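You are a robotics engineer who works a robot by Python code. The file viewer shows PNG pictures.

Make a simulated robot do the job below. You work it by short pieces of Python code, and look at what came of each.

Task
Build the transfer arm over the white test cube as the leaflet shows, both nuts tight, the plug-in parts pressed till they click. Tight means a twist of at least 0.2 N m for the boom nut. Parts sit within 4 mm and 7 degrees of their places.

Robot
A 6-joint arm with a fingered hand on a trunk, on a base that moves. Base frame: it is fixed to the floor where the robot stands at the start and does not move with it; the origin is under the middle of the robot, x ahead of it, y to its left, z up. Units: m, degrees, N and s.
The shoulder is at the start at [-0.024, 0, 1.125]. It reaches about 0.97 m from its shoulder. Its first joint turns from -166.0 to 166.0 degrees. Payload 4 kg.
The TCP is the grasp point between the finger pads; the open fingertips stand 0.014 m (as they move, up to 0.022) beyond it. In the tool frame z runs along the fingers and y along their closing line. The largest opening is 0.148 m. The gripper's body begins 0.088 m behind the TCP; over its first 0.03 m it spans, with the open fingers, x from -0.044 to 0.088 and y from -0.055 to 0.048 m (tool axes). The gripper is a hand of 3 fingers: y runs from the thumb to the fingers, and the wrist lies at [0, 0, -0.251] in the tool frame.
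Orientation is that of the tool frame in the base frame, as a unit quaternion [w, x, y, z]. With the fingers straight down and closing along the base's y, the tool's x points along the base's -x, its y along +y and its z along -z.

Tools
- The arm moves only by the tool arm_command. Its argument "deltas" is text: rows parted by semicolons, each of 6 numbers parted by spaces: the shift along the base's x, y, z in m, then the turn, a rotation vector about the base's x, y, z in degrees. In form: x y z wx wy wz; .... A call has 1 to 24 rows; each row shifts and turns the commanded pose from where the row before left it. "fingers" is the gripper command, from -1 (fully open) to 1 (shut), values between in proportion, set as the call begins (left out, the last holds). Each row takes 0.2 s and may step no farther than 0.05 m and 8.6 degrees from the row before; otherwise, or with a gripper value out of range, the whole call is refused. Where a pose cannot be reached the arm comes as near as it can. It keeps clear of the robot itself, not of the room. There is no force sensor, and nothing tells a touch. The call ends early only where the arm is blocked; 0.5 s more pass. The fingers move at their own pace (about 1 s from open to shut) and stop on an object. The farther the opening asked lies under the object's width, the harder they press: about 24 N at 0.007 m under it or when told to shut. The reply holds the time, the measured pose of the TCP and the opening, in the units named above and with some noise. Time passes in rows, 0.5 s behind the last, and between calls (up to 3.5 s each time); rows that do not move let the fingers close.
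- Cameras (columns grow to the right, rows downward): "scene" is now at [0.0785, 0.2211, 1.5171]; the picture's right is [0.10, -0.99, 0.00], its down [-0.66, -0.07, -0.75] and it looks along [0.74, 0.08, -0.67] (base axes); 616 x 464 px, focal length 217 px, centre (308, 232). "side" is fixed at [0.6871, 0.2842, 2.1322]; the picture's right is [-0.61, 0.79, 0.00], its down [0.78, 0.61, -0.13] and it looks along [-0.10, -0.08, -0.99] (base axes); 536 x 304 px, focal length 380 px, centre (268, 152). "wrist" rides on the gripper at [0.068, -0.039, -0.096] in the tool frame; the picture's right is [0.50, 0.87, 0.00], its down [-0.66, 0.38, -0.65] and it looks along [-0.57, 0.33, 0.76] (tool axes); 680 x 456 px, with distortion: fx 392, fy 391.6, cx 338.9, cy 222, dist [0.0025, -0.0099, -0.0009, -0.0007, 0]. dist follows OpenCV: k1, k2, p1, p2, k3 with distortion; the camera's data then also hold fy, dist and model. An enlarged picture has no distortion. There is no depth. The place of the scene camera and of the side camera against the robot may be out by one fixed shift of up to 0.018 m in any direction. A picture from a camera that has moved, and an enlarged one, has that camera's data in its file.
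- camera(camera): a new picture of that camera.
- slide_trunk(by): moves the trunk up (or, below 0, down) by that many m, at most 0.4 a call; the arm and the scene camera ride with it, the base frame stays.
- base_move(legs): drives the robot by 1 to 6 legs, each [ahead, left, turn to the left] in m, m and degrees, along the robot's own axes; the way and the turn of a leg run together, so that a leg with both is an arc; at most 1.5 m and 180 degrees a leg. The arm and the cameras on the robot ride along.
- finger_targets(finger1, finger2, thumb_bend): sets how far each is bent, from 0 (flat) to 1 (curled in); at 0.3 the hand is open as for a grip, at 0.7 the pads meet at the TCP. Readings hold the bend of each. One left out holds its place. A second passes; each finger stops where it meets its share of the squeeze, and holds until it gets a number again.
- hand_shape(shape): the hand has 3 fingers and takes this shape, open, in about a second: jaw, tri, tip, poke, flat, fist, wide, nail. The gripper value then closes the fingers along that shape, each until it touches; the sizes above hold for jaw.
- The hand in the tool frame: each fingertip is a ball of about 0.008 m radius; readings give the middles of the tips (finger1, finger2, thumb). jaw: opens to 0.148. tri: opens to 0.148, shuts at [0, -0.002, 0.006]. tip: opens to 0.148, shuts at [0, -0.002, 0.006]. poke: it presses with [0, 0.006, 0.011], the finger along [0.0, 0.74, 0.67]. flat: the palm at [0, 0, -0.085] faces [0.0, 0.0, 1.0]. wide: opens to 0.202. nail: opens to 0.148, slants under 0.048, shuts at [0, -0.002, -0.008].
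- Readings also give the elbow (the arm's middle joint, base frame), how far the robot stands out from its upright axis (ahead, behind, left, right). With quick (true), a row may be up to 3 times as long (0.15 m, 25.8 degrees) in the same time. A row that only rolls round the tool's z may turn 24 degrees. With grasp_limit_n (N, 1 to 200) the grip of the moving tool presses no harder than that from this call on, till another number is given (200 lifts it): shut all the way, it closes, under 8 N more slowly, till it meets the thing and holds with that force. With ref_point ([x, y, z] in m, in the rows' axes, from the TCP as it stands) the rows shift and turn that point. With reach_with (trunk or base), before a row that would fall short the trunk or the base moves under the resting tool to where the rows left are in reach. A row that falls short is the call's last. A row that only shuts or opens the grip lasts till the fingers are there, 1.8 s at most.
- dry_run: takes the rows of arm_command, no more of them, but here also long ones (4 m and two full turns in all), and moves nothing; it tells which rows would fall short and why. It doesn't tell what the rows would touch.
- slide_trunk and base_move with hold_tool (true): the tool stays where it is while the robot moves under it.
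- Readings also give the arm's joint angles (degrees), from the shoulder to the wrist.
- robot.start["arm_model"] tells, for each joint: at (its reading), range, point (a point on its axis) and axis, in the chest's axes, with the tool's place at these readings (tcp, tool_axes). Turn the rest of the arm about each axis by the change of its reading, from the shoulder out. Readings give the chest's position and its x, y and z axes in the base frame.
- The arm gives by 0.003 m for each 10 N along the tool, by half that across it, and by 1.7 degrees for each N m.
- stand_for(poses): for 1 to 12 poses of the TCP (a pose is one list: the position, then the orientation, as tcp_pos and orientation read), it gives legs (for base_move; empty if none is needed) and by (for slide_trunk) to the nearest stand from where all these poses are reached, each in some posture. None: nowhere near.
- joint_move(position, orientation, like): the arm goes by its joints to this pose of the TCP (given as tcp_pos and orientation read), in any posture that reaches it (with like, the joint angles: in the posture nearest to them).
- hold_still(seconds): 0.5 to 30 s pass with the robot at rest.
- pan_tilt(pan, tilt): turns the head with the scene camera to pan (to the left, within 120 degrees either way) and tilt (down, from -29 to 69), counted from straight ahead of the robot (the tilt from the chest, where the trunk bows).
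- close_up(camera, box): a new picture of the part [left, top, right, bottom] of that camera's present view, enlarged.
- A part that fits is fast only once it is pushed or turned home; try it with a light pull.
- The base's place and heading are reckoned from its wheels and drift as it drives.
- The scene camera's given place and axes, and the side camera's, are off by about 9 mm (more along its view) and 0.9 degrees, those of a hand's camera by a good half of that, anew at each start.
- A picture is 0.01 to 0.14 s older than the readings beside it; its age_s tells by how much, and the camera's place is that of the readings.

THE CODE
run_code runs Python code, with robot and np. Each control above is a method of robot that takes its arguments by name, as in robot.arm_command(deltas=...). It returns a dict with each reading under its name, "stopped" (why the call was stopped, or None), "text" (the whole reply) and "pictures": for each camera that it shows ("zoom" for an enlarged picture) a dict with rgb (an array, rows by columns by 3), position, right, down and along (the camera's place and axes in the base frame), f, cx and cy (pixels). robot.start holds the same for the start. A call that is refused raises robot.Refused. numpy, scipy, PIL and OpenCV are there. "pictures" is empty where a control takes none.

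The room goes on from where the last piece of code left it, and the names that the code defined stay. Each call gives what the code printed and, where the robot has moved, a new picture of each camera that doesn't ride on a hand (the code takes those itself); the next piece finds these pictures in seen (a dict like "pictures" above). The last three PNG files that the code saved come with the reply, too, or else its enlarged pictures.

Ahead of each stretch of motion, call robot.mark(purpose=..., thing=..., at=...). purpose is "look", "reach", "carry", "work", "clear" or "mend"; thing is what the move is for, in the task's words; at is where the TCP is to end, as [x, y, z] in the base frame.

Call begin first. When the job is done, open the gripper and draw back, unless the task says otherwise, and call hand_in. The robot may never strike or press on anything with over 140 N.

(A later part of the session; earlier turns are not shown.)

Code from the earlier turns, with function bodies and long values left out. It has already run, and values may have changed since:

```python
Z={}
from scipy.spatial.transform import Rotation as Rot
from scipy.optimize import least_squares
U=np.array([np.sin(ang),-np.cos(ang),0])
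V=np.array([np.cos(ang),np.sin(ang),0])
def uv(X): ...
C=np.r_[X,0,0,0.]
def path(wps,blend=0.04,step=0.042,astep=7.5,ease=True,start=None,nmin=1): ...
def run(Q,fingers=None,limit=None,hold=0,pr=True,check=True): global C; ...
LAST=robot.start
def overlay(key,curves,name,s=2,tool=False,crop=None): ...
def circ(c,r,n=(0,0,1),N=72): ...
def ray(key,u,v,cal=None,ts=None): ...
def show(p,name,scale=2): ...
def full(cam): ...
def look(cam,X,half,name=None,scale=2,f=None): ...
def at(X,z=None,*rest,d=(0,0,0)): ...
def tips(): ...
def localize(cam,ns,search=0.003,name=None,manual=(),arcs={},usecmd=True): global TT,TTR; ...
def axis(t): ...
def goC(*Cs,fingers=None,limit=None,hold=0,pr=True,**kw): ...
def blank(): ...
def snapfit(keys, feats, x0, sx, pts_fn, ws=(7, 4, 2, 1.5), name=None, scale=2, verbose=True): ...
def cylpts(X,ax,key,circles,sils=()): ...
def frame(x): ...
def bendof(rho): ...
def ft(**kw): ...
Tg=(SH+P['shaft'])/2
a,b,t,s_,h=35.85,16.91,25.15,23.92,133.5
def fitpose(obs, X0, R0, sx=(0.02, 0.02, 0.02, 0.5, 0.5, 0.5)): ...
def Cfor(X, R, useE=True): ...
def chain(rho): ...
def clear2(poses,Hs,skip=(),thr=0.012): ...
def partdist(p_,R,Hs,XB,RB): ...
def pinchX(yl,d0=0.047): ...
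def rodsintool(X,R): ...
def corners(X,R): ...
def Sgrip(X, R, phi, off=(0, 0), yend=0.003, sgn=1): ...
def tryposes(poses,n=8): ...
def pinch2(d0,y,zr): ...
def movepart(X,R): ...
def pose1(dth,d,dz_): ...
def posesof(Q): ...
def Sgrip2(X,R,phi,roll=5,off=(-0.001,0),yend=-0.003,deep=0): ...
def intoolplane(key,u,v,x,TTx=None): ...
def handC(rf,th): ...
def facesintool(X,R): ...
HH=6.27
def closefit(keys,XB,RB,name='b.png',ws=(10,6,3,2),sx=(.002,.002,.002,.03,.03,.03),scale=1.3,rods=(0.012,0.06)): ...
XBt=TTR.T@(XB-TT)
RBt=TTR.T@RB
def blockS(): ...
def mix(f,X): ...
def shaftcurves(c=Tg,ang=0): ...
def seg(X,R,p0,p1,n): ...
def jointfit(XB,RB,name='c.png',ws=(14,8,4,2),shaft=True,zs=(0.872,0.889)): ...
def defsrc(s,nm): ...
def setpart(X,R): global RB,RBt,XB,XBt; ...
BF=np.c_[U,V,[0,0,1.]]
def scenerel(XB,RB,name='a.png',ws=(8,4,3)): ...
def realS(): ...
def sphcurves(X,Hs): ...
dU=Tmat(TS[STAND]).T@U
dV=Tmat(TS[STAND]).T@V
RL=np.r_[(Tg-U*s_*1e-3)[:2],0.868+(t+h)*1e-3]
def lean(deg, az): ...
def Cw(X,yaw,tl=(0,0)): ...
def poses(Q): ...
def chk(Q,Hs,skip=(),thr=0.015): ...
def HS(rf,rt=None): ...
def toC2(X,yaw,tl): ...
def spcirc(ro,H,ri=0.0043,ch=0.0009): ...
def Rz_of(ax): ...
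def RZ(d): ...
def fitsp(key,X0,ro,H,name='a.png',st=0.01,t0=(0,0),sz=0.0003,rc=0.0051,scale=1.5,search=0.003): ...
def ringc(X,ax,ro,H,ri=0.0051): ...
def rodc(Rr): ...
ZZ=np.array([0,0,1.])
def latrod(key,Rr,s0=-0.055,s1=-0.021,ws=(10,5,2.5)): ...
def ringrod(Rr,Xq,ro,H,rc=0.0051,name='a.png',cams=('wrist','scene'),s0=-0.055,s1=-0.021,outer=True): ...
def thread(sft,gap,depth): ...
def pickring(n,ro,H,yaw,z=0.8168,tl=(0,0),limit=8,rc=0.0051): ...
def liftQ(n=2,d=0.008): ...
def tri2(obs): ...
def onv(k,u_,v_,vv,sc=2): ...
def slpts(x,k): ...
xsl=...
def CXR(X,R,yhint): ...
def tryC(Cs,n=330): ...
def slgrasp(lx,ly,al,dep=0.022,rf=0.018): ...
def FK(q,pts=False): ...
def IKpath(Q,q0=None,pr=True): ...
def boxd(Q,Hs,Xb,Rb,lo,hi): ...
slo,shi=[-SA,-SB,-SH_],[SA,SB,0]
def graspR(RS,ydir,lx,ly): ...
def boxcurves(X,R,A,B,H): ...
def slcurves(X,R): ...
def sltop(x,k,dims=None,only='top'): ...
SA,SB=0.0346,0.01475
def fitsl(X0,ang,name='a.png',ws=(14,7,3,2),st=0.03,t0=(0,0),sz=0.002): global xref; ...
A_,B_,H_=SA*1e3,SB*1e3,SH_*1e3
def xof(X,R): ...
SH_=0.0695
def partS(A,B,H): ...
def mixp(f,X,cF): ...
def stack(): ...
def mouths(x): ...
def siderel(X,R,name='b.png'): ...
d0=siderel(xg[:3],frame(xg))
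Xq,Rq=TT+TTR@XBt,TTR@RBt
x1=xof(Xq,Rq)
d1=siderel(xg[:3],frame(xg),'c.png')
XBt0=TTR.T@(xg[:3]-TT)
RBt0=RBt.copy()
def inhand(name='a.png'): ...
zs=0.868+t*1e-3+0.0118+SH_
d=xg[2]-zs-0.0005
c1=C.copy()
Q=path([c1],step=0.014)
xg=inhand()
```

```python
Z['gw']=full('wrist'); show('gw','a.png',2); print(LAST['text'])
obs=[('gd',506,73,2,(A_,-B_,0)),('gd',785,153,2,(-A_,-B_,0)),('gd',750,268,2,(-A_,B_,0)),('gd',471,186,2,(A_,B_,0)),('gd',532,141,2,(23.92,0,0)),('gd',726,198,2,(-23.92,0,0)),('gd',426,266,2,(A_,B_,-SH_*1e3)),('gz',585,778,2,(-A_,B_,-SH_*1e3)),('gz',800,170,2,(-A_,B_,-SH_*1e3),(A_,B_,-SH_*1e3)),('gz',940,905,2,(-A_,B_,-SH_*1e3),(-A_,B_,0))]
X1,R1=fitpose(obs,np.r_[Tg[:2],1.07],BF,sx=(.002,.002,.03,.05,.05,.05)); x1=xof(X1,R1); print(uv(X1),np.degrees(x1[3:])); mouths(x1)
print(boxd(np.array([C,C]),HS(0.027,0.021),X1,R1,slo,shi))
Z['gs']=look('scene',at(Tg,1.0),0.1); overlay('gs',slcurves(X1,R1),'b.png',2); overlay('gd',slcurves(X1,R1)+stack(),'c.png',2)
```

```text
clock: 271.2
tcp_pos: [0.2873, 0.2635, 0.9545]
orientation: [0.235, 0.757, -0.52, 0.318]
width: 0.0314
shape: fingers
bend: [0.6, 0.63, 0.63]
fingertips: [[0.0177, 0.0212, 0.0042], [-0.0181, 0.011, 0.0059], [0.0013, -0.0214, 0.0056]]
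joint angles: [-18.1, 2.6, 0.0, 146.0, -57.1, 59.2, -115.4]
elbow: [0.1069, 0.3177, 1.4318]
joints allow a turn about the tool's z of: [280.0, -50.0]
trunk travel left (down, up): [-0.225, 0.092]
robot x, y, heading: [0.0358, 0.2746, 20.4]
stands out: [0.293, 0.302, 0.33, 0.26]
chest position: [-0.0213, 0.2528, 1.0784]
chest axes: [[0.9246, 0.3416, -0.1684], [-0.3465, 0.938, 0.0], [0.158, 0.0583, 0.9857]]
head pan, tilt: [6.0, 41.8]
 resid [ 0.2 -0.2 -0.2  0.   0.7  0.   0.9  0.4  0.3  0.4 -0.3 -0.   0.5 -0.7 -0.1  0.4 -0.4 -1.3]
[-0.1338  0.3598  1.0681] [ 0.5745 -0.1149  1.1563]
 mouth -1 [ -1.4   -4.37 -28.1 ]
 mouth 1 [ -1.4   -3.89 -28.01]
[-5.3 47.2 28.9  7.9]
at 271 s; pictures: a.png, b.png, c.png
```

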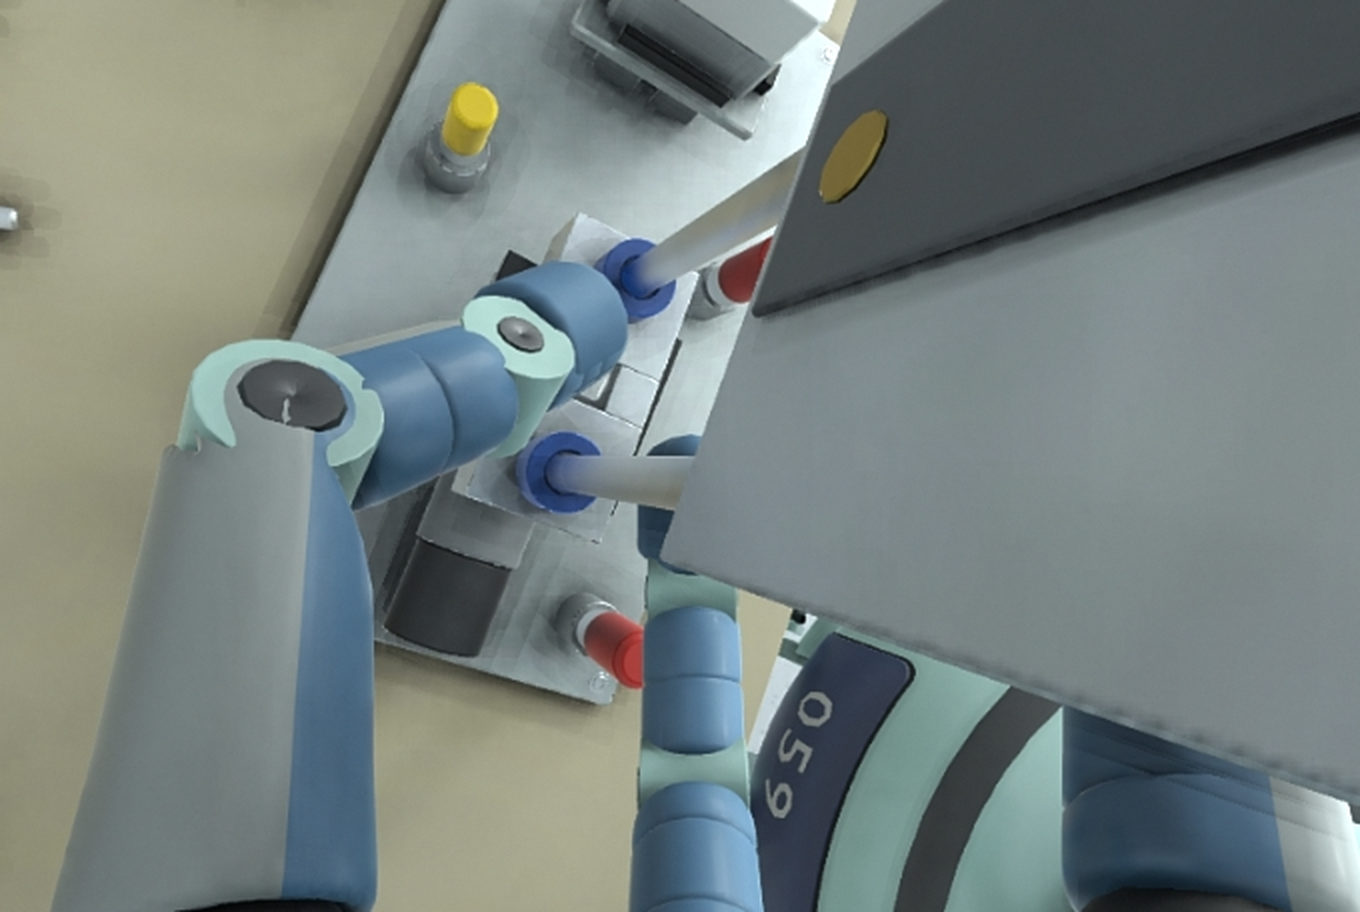

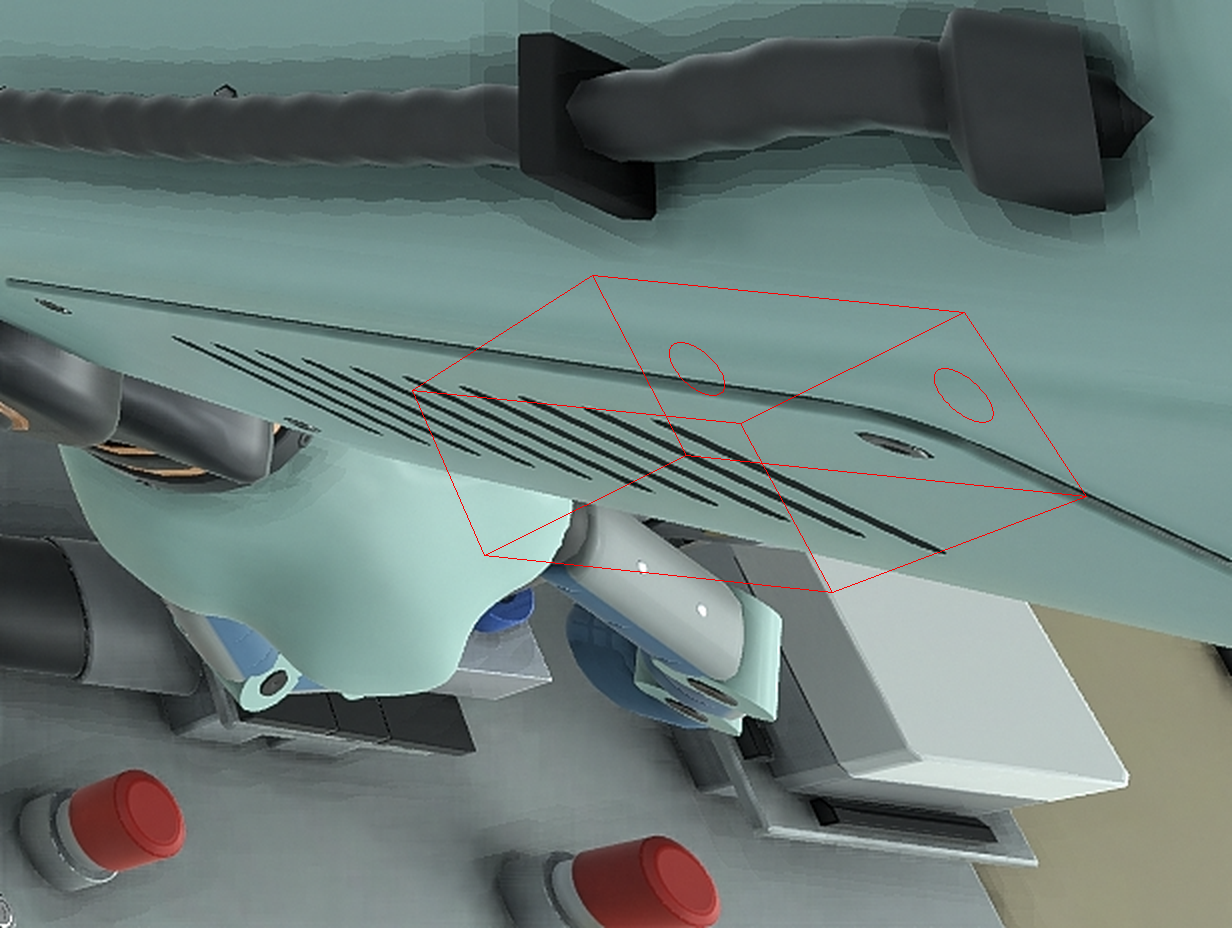

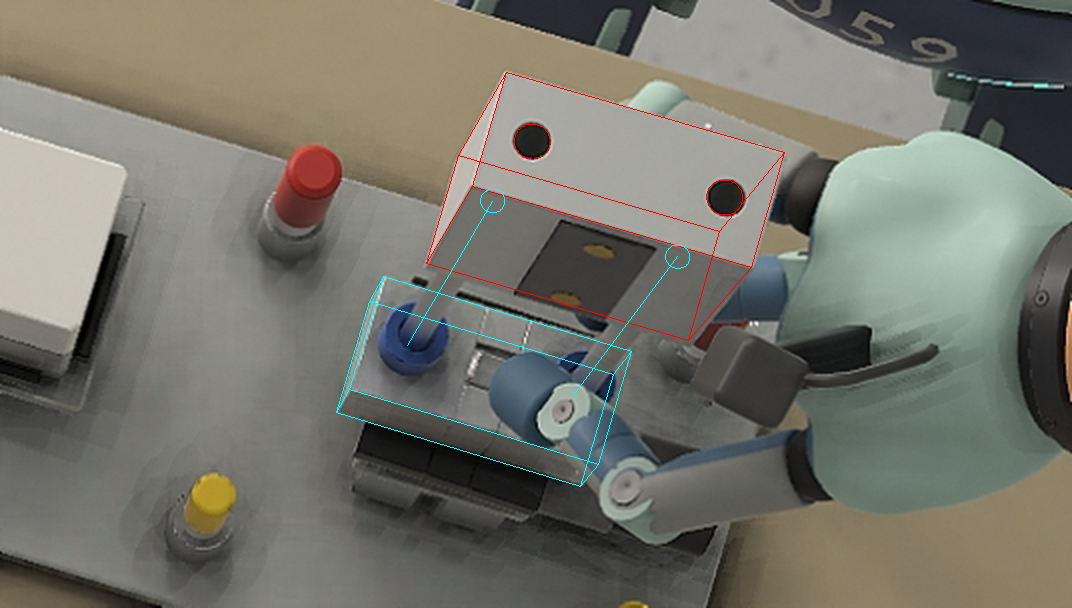

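```python
Xo,Ro=xsl[:3],frame(xsl)
def onface(k,u_,v_,X,R,y,sc=2):
    o,d=ray(k,u_/sc,v_/sc); o=R.T@(o-X); d=R.T@d; return (o+d*(y-o[1])/d[1])*1e3
for pt in [(596,436),(720,491),(563,638),(447,582)]: print(np.round(onface('sls',*pt,Xo,Ro,-0.016),1))
for pt in [(632,491),(527,591)]: print(np.round(onface('sls',*pt,Xo,Ro,-0.0167),1))
def rodlean(keys,name,rng=(0.02,0.075)):
    X0=np.r_[Tg[:2],0.868+t*1e-3]
    def pts(x,k):
        ax=axis(x[:2]); off_=(x[2]*U+x[3]*V) if Z[k]['cam']=='wrist' else 0; L=[]
        for s in (-1,1):
            B0=X0+U*s*0.02392+ax*0+(ax-ZZ)*0.013-off_; L+=cylpts(B0,ax,k,[(0.0118,0.0089,60,300)] ,[(rng[0],rng[1],0.004)])
        return L
    x,sd=snapfit(keys,None,np.zeros(4),[.03,.03,.003,.003],pts,ws=(10,6,3,2),name=name,scale=2); print('rods lean',np.round(np.degrees(x[:2]),2),'cam off',np.round(x[2:]*1e3,2),np.round(np.degrees(sd[:2]),2)); return x
Z['gz']=look('wrist',at(Tg,0.93),0.06); Z['gz']['_m']=np.zeros(Z['gz']['rgb'].shape[:2],np.uint8)
xr_=rodlean(['gz'],'a.png',(0.02,0.055))
Z['gd2']=look('side',at(Tg,1.0),0.06,'b.png',2.5)
```

```text
[-12.  -16.   -3.3]
[ 11.2 -16.   -3.3]
[ 11.3 -16.  -64.8]
[-12.3 -16.  -64.3]
[ -0.2 -16.7 -13.3]
[ -0.4 -16.7 -55.2]
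 snap n [95] median px 0.26
rods lean [-0.38  0.23] cam off [0.91 0.5 ] [0.37 0.41]
at 271 s; pictures: a.png, b.png
```

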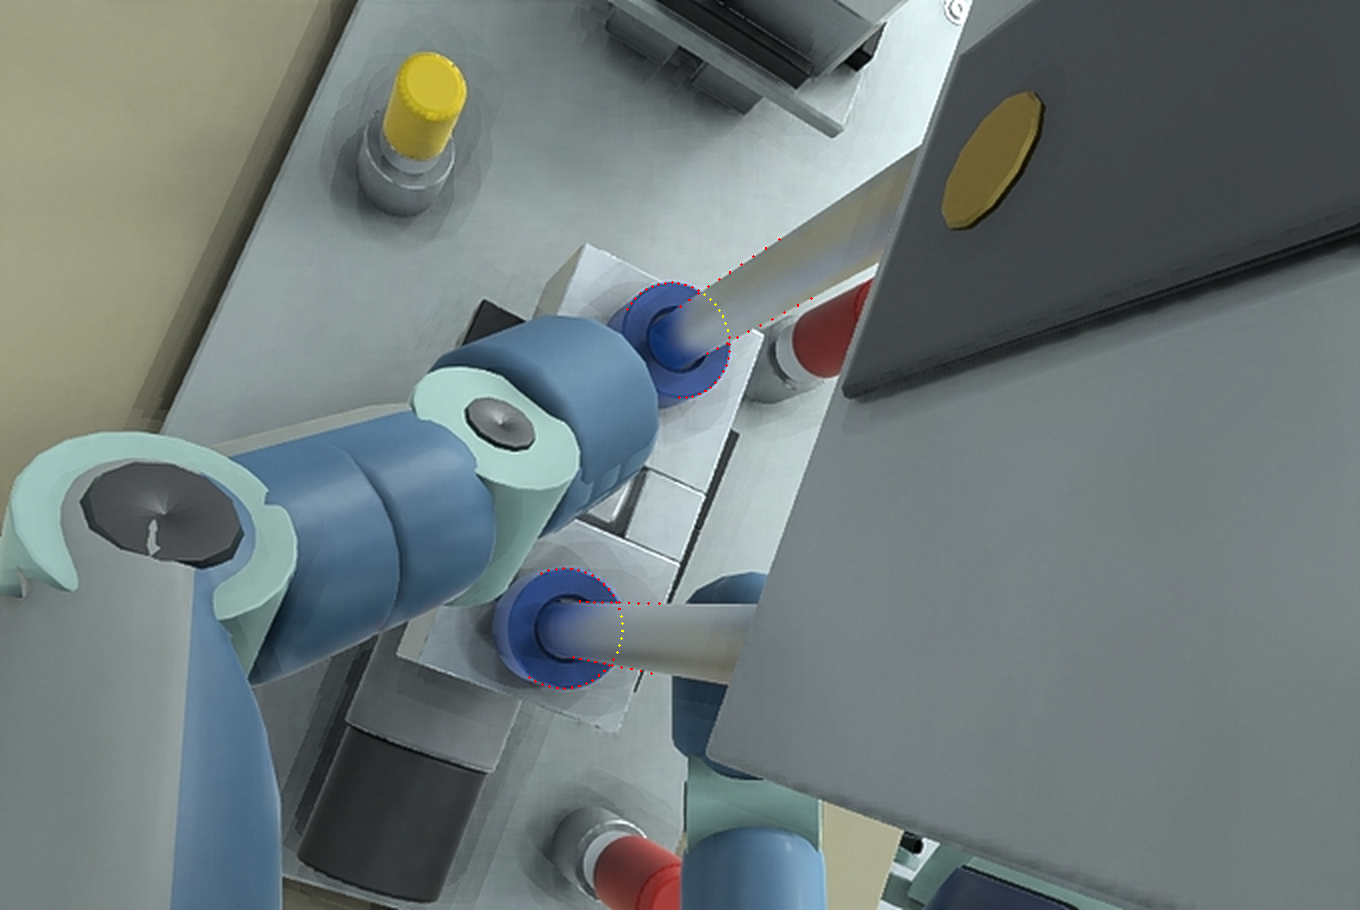

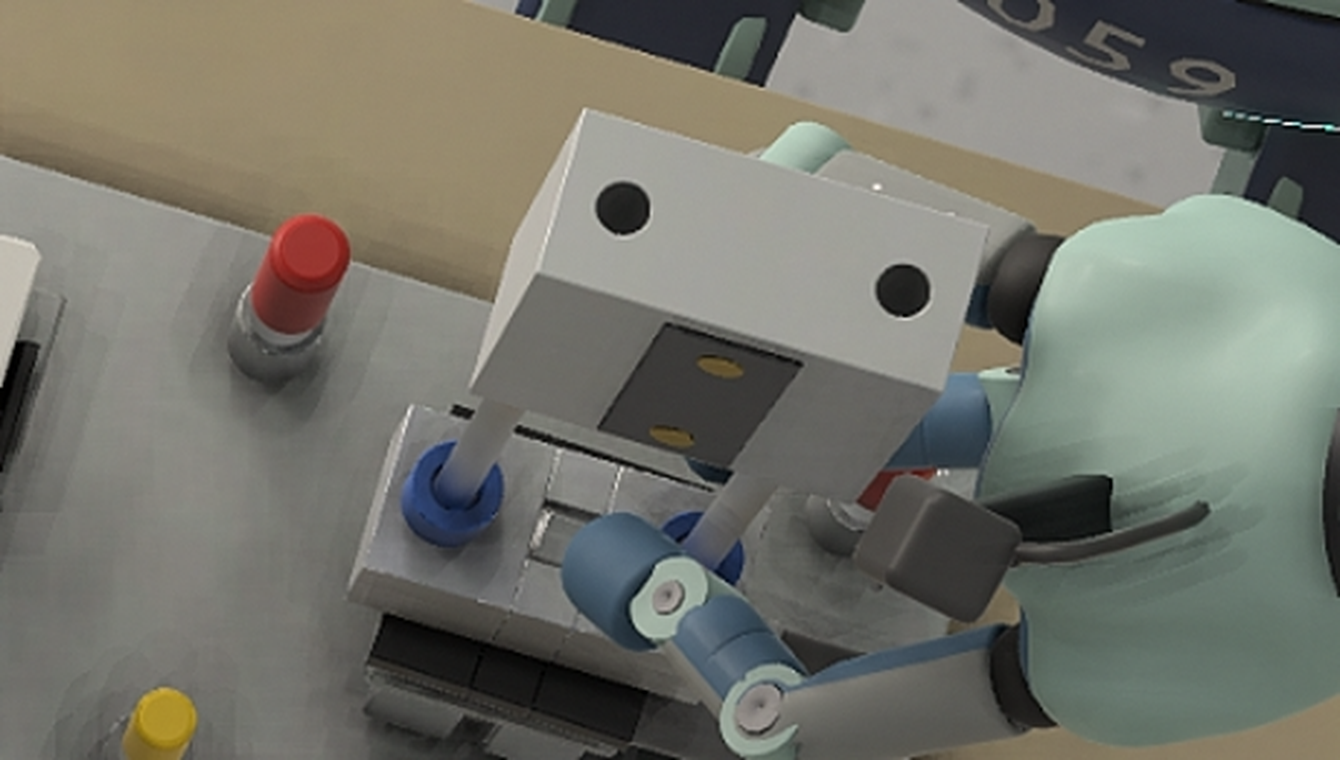

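```python
H_=SH_*1e3
obs=[('gd2',585,109,2.5,(A_,-B_,0)),('gd2',989,227,2.5,(-A_,-B_,0)),('gd2',942,391,2.5,(-A_,B_,0)),('gd2',538,274,2.5,(A_,B_,0)),('gd2',623,208,2.5,(23.92,0,0)),('gd2',903,291,2.5,(-23.92,0,0)),('gd2',470,390,2.5,(A_,B_,-H_)),
('gz',708,752,2,(-A_,B_,-H_)),('gz',922,143,2,(-A_,B_,-H_),(A_,B_,-H_)),('gz',1100,903,2,(-A_,B_,-H_),(-A_,B_,0)),('gz',843,392,2,(-11.7,16,-65.2)),('gz',959,54,2,(11.7,16,-65.2)),('gz',991,160,2,(0,16.7,-55.7)),('gz',1355,210,2,(-11.7,16,-65),(-11.7,16,-3)),
('gw',662,556,2,(-A_,B_,-H_)),('gw',1360,792,2,(-A_,B_,-H_),(-A_,B_,0)),('gw',1360,85,2,(-11.7,16,-65),(-11.7,16,-3))]
X1,R1=fitpose(obs,np.r_[Tg[:2],1.07],BF,sx=(.005,.005,.03,.05,.05,.05)); x1=xof(X1,R1); print(uv(X1),np.degrees(x1[3:])); mouths(x1)
def pts(x,k): return sltop(x,k,(SA,SB),'top')
xref=x1.copy(); Z['gd2']['_m']=np.zeros(Z['gd2']['rgb'].shape[:2],np.uint8)
x2,sd=snapfit(['gd2'],None,x1,[.005,.005,.02,.02,.001,.001],pts,ws=(6,4,2),name='a.png',scale=2.5); print(uv(x2[:3]),sd[:3]*1e3)
print(boxd(np.array([C,C]),HS(0.027,0.021),X1,R1,slo,shi))
```

```text
resid [ 1.3  0.1  1.3 -0.5  1.4  0.2  1.1  0.2  1.4  0.5  1.3 -0.2  1.6  0.6  0.4  0.4 -0.1 -3.7  0.1 -0.1  0.3  0.6 -2.  -0.4 -0.9  0.1  0.2 -1.6  0.7]
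[-0.1336  0.3629  1.0776] [0.6462 0.1748 0.4942]
 mouth -1 [ -1.53  -0.41 -18.47]
 mouth 1 [ -1.53   0.13 -18.62]
 snap n [106] median px 0.32
[-0.133   0.3629  1.0771] [0.9946 0.0951 2.5846]
[-2.1 53.2 27.2  3.5]
at 271 s; pictures: a.png
```

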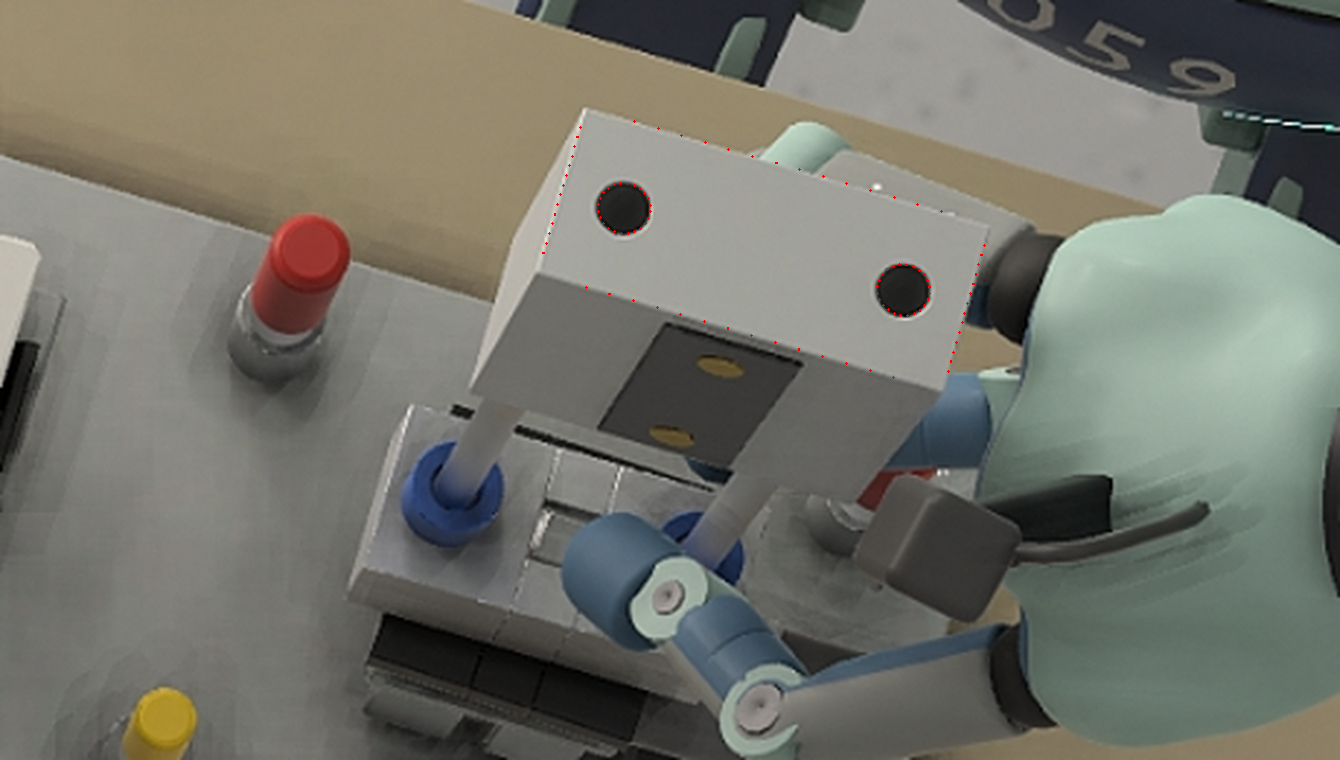

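```python
XK=np.r_[Tg[:2],1.0776]; RK=BF
def dC(du=0,dv=0,dz_=0,c=None):
    c=(C if c is None else c).copy(); c[:3]+=dU*du+dV*dv+[0,0,dz_]; return c
rise=XK[2]-0.0245-TT[2]
w1=dC(-0.011,-0.005,0.001); w2=dC(-0.010,-0.013,0.03); w3=dC(0.002,-0.013,rise); 
Q=path([w1,w2,w3],blend=[0.002,0.01],step=0.02); IKpath(Q)
for i in range(len(Q)-1): print(np.round(uv(Q[i+1][:3]-C[:3])*1e3,1),boxd(Q[i:i+2],HS(0.0205,0.047),XK,RK,[-SA,-SB-0.0012,-SH_],[SA,SB+0.0012,0]))
chk(Q,HS(0.0205,0.047),thr=0.02); print(tryC([w1,w2,w3])); blank()
```

```text
min [ -21.  -15.  142.  -57.   59. -133.] max [ -18.    3.  146.  -48.   73. -115.    0.] end [ -20.  -15.  142.  -48.   73. -133.]
[-9.  -4.   0.8] [-2.3 53.2 29.3 -0.7]
[-10.4  -9.8  18.5] [ 2.6 44.4 22.3 -1.3]
[ -8.7 -12.9  37.8] [ 4.3 26.5 12.4  2.2]
[ -5.3 -13.   57.3] [ 2.9  9.5  6.7 16.6]
[ -2.  -13.   76.7] [ 3.   3.5  6.6 27.5]
[  0.6 -13.   91.3] [ 3.   3.5  6.6 38. ]
[  1.9 -13.   99.1] [ 3.   3.5  6.6 46.5]
7 rows; near {'rodL': 3.4, 'rodR': 9.8}
3 rows: every row is in reach
at 271 s; pictures: scene, side, n.png
```

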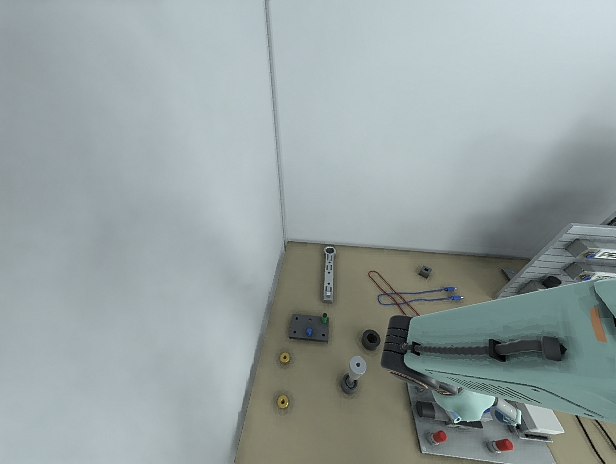

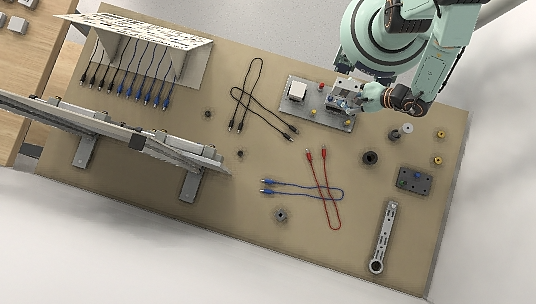

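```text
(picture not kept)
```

```python
robot.mark(purpose='mend',thing='slide block',at=[float(x) for x in w3[:3]])
ft(finger1=bendof(0.0205),finger2=bendof(0.0205),thumb_bend=bendof(0.048))
Cst=C.copy()
goC(w1,step=0.006); tips(); print(LAST['fingertips'],LAST['joint angles']); localize('wrist',[])
Z['gw']=full('wrist'); overlay('gw',slcurves(XK,RK),'a.png',2)
Z['gd2']=look('side',at(Tg,1.0),0.06); overlay('gd2',slcurves(XK,RK),'b.png',2.5)
```

```text
t=272.5 tcp [0.2849 0.2624 0.9536] err mm [ 0.85 -1.28  0.66] yaw 110.97 (110.70) tilt [-43.99 -15.07] w 0.0554 stop None
tips r [27.8 21.2 47.9] z [5.9 5.9 6.1] centre [  7.25 -13.51] R-8 27.26 bend [0.6, 0.63, 0.49]
t=273.7 tcp [0.2767 0.2698 0.9548] err mm [ 1.14 -2.37  0.87] yaw 110.51 (110.70) tilt [-44.07 -14.63] w 0.0456 stop None
tips r [20.6 21.2 47.9] z [5.8 5.9 6.1] centre [ -0.71 -15.88] R-8 24.02 bend [0.63, 0.63, 0.49]
[[0.018, 0.0101, 0.0058], [-0.0181, 0.011, 0.0059], [-0.0005, -0.0479, 0.0061]] [-20.6, 2.3, 0.0, 146.0, -54.8, 60.5, -114.7]
 resid [ 0.  0. -0.  0.  0.  0.]
 true tcp uvz [-0.1529  0.3527  0.9553] yaw 110.79 tilt [-44.   -14.85] true-cmd [ 1.45 -2.29  1.37]
at 274 s; pictures: scene, side, a.png, b.png
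```

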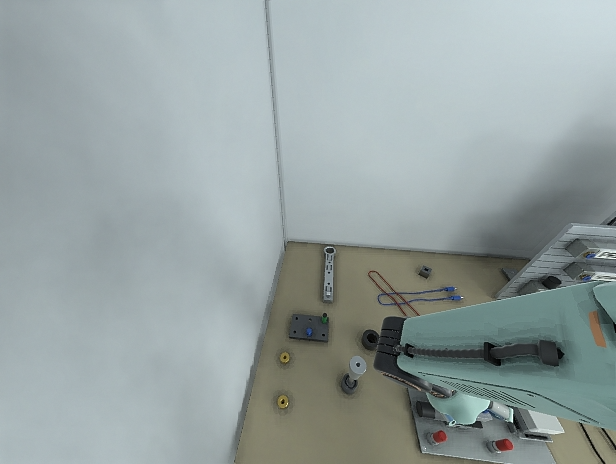

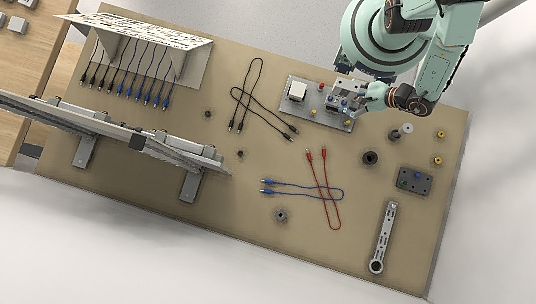

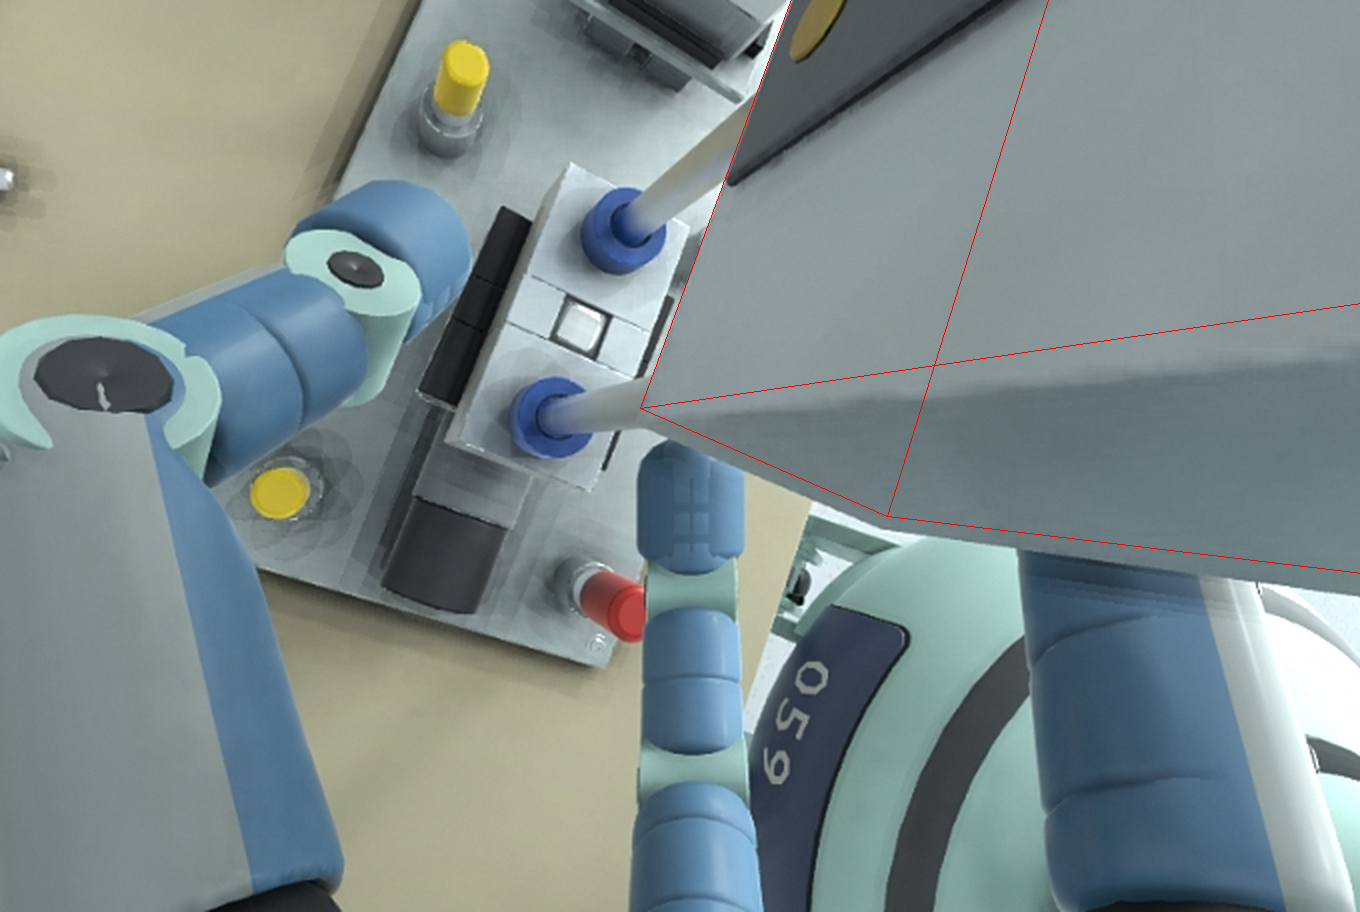

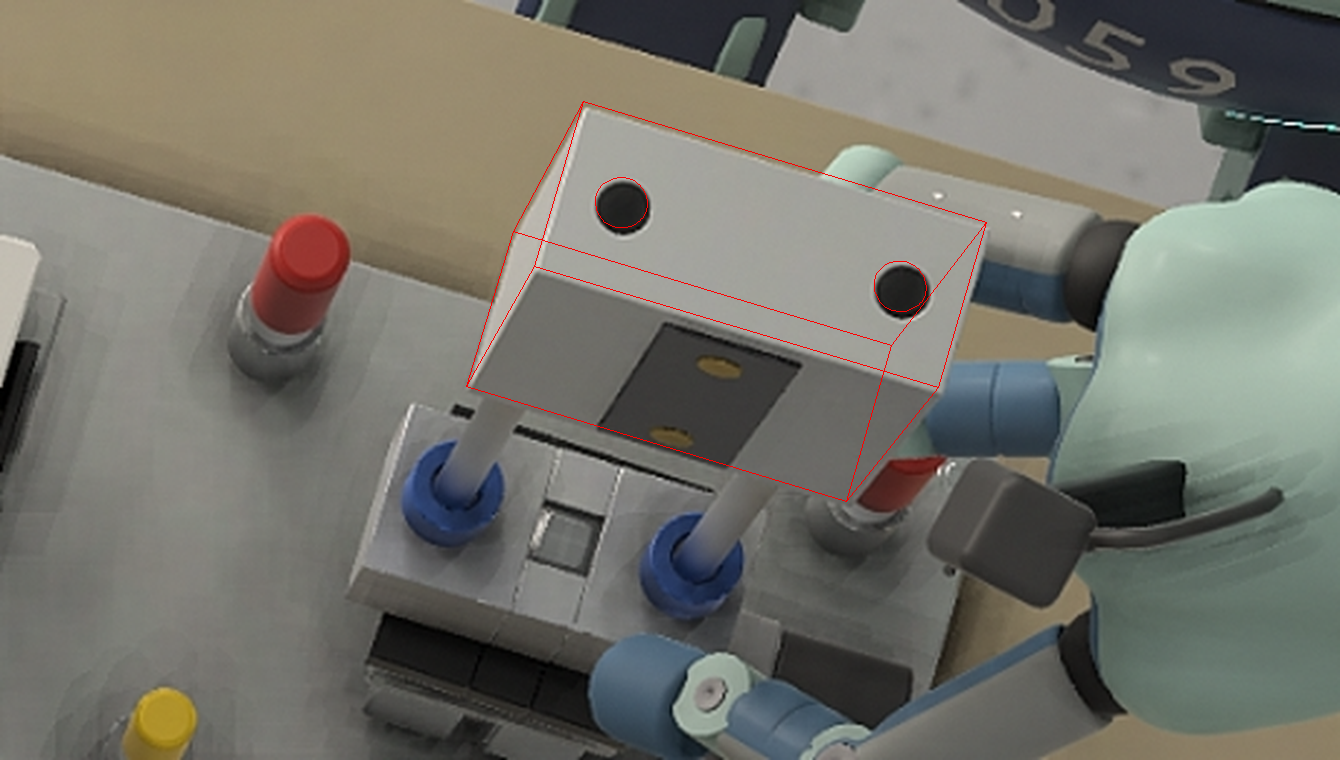

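```python
w2=dC(-0.011,-0.008,0.022,Cst); w2b=dC(-0.007,-0.0135,0.044,Cst); w3=dC(0.0015,-0.013,rise+0.003,Cst)
Q=path([w2,w2b,w3],blend=[0.006,0.008],step=0.018); IKpath(Q)
bd=np.array([boxd(Q[i:i+2],HS(0.0205,0.048),XK+0.0006*V,RK,[-SA,-SB,-SH_],[SA,SB,0]) for i in range(len(Q)-1)]); print(bd.min(0))
run(Q); tips(); localize('wrist',['yelBR','redFL','cFL'])
xg=fitsl(XK,0.005,ws=(14,7,3,2),st=0.01); mouths(xg); facesintool(xg[:3],frame(xg)); d1=siderel(xg[:3],frame(xg),'c.png')
```

```text
min [ -21.  -15.  142.  -55.   60. -134.] max [ -20.    2.  146.  -48.   74. -115.    0.] end [ -20.  -15.  142.  -48.   74. -134.]
[ 4.3  5.3  7.8 -0.5]
t=275.8 tcp [0.2734 0.2547 1.0561] err mm [ 0.92 -3.    1.15] yaw 110.58 (110.70) tilt [-44.12 -14.6 ] w 0.0456 stop None
tips r [20.6 21.2 47.9] z [5.8 5.9 6.1] centre [ -0.71 -15.88] R-8 24.02 bend [0.63, 0.63, 0.49]
  yelBR [ 1.78 -0.01] r [5.14]
  redFL [-0.61 -2.14] r [6.22]
  cFL [-0.77 -2.14] r [3.64]
 resid [-1.7  0.1  8.5 -0.1 -0.8  0.4  0.4  1.4 -0.6 -0.7 -0.2 -0.6]
 true tcp uvz [-0.1398  0.3443  1.0507] yaw 110.79 tilt [-44.02 -14.83] true-cmd [ 1.25 -2.99 -4.26]
 snap n [143] median px 0.49
top uvz [-0.1332  0.3612  1.0736] ang -0.31 lean [ 0.33 -0.45] sd [0.07 0.12 0.2 ] [0.2  0.22 0.19]
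 mouth -1 [ -1.38  -0.61 -22.43]
 mouth 1 [ -1.38  -0.87 -22.71]
tips in block [[10.1, -27.0, -13.3], [-14.5, -28.7, -39.6], [-1.9, 30.6, -29.0]] wrist dir [-0.728  0.029  0.685]
 snap n [233] median px 0.37
side: block [0.2  0.58] stack [-0.29 -0.31] rel [0.49 0.88]
at 276 s; pictures: scene, side, a.png, c.png
```

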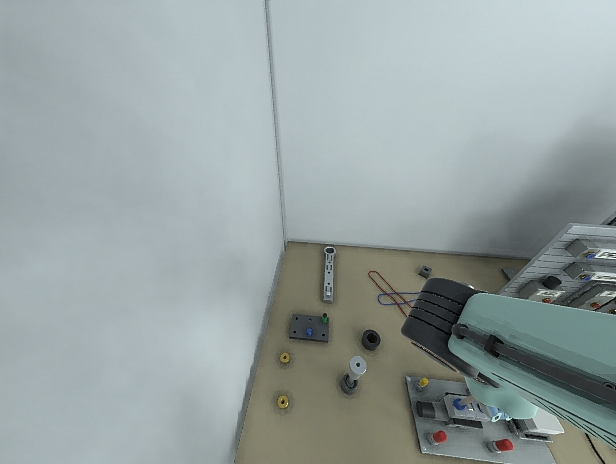

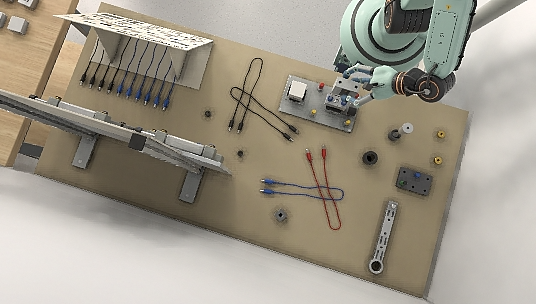

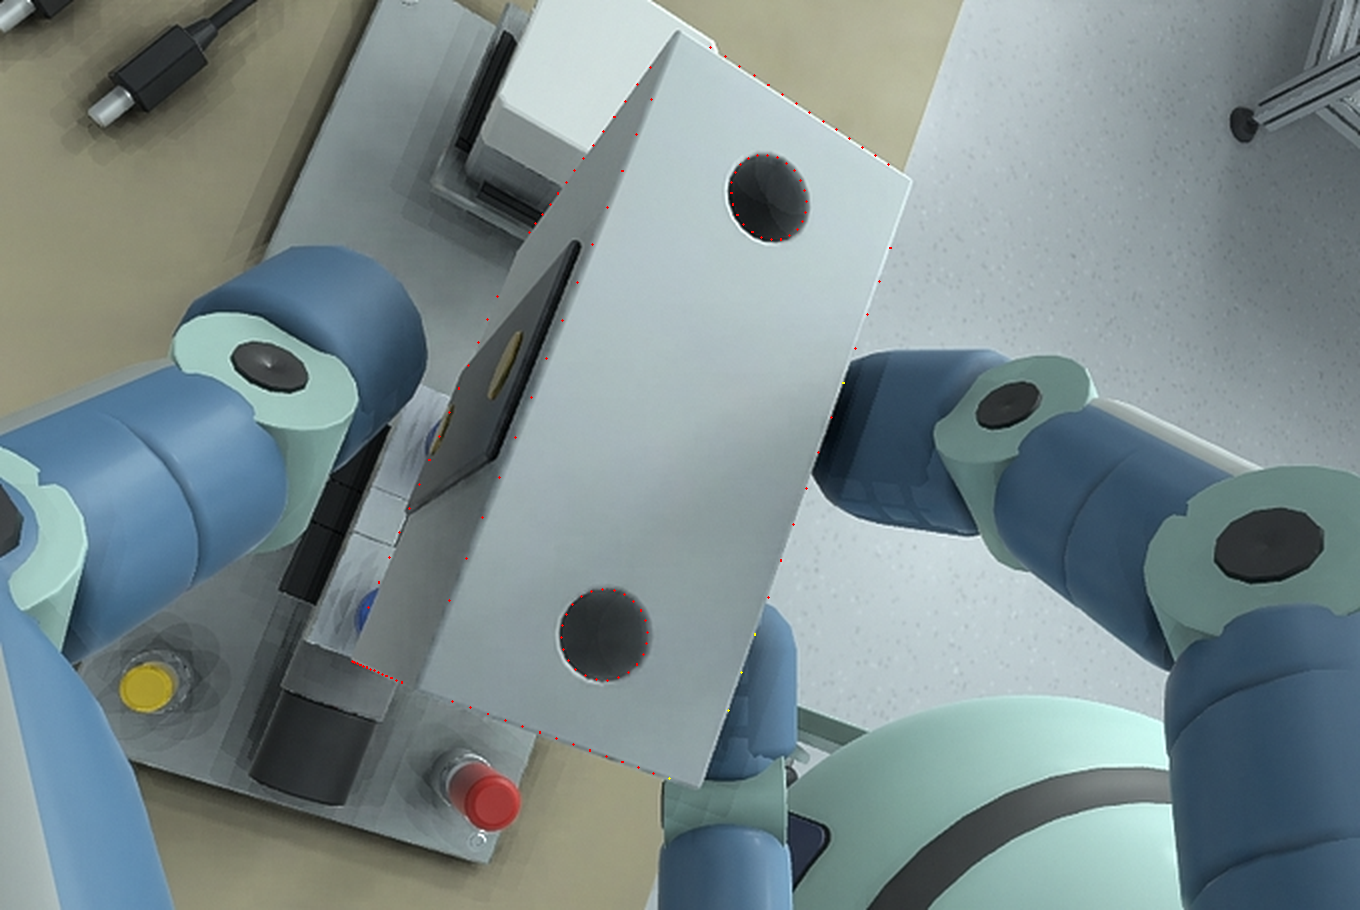

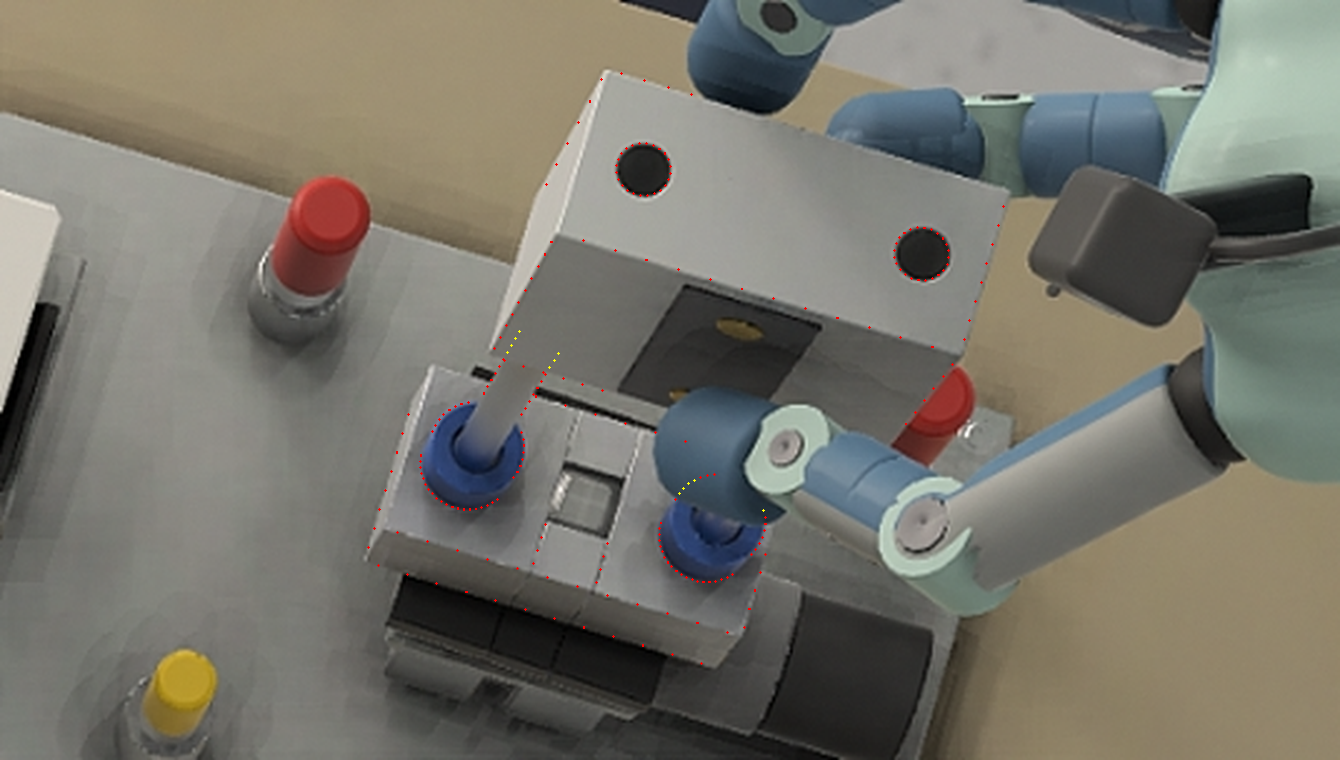

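```python
localize('wrist',[]); xg=fitsl(XK,0.0,ws=(14,7,3,2),st=0.01); mouths(xg); facesintool(xg[:3],frame(xg))
Xk,Rk=xg[:3].copy(),frame(xg); T=np.array(LAST['fingertips'])
def fingerpose(ytar):
    def res(p):
        R=TTR@Rot.from_rotvec([0,0,p[0]]).as_matrix(); X=TT+Rk[:,1]*p[1]
        return [(Rk.T@(X+R@T[i]-Xk))[1]-ytar for i in (0,1)]
    p=least_squares(res,[0,0]).x; return TT+Rk[:,1]*p[1],TTR@Rot.from_rotvec([0,0,p[0]]).as_matrix(),p
Xa,Ra,p=fingerpose(-(SB+0.008-0.002)); print(np.degrees(p[0]),p[1]); cA=Cfor(Xa,Ra)
Xb_,Rb_,p=fingerpose(-(SB+0.008-0.00365)); cB=Cfor(Xb_,Rb_)
yb=(Rb_.T@(Xk+Rk@[-0.002,SB+0.008-0.0033,-0.028]-Xb_))[1]; print('thumb target',yb)
goC(cA,step=0.004); tips(); print(LAST['fingertips'])
ft(thumb_bend=bendof(-yb-0.0004)); print(LAST['fingertips'])
localize('wrist',[]); xg=fitsl(XK,0.0,ws=(14,7,3,2),st=0.01); mouths(xg); facesintool(xg[:3],frame(xg))
```

```text
resid [0. 0. 0. 0. 0. 0.]
 true tcp uvz [-0.1402  0.3451  1.0559] yaw 110.86 tilt [-44.05 -14.82] true-cmd [ 1.88 -2.38  0.94]
 snap n [144] median px 0.47
top uvz [-0.1337  0.3621  1.0788] ang -0.19 lean [ 0.24 -0.31] sd [0.07 0.1  0.18] [0.18 0.21 0.17]
 mouth -1 [ -1.72   0.03 -17.22]
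 mouth 1 [ -1.72  -0.13 -17.43]
tips in block [[10.2, -27.0, -13.4], [-14.5, -28.6, -39.7], [-1.8, 30.6, -29.0]] wrist dir [-0.728  0.029  0.685]
2.5376493533040247 0.007061332986415622
thumb target -0.027992612683074302
t=277.1 tcp [0.28   0.258  1.0551] err mm [ 0.92 -2.12  0.09] yaw 108.54 (108.16) tilt [-43.81 -14.83] w 0.0463 stop None
tips r [20.6 21.2 47.9] z [5.8 5.9 6.1] centre [ -0.71 -15.88] R-8 24.02 bend [0.63, 0.63, 0.49]
[[0.018, 0.0101, 0.0058], [-0.0181, 0.011, 0.0059], [-0.0005, -0.0479, 0.0061]]
t=278.4 tcp [0.281  0.2579 1.0551] err mm [ 1.98 -2.19  0.05] yaw 108.11 (108.16) tilt [-43.82 -14.45] w 0.0299 stop None
tips r [22.6 23.5 27.2] z [6.  7.9 7. ] centre [-0.48 -2.59] R-8 16.61 bend [0.62, 0.62, 0.6]
[[0.0184, 0.0132, 0.006], [-0.0196, 0.0129, 0.0079], [0.0001, -0.0272, 0.007]]
 resid [ 0.  0. -0.  0.  0.  0.]
 true tcp uvz [-0.1401  0.3521  1.0558] yaw 108.40 tilt [-43.75 -14.67] true-cmd [ 1.83 -2.48  0.76]
 snap n [133] median px 0.45
top uvz [-0.1339  0.3592  1.0782] ang -1.42 lean [ 0.37 -1.86] sd [0.07 0.1  0.18] [0.19 0.21 0.21]
 mouth -1 [ -2.06  -0.45 -17.7 ]
 mouth 1 [ -2.08  -1.63 -18.05]
tips in block [[11.0, -21.2, -12.6], [-13.8, -21.3, -41.5], [-0.2, 19.0, -27.8]] wrist dir [-0.726  0.033  0.687]
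at 278 s; pictures: scene, side, a.png
```

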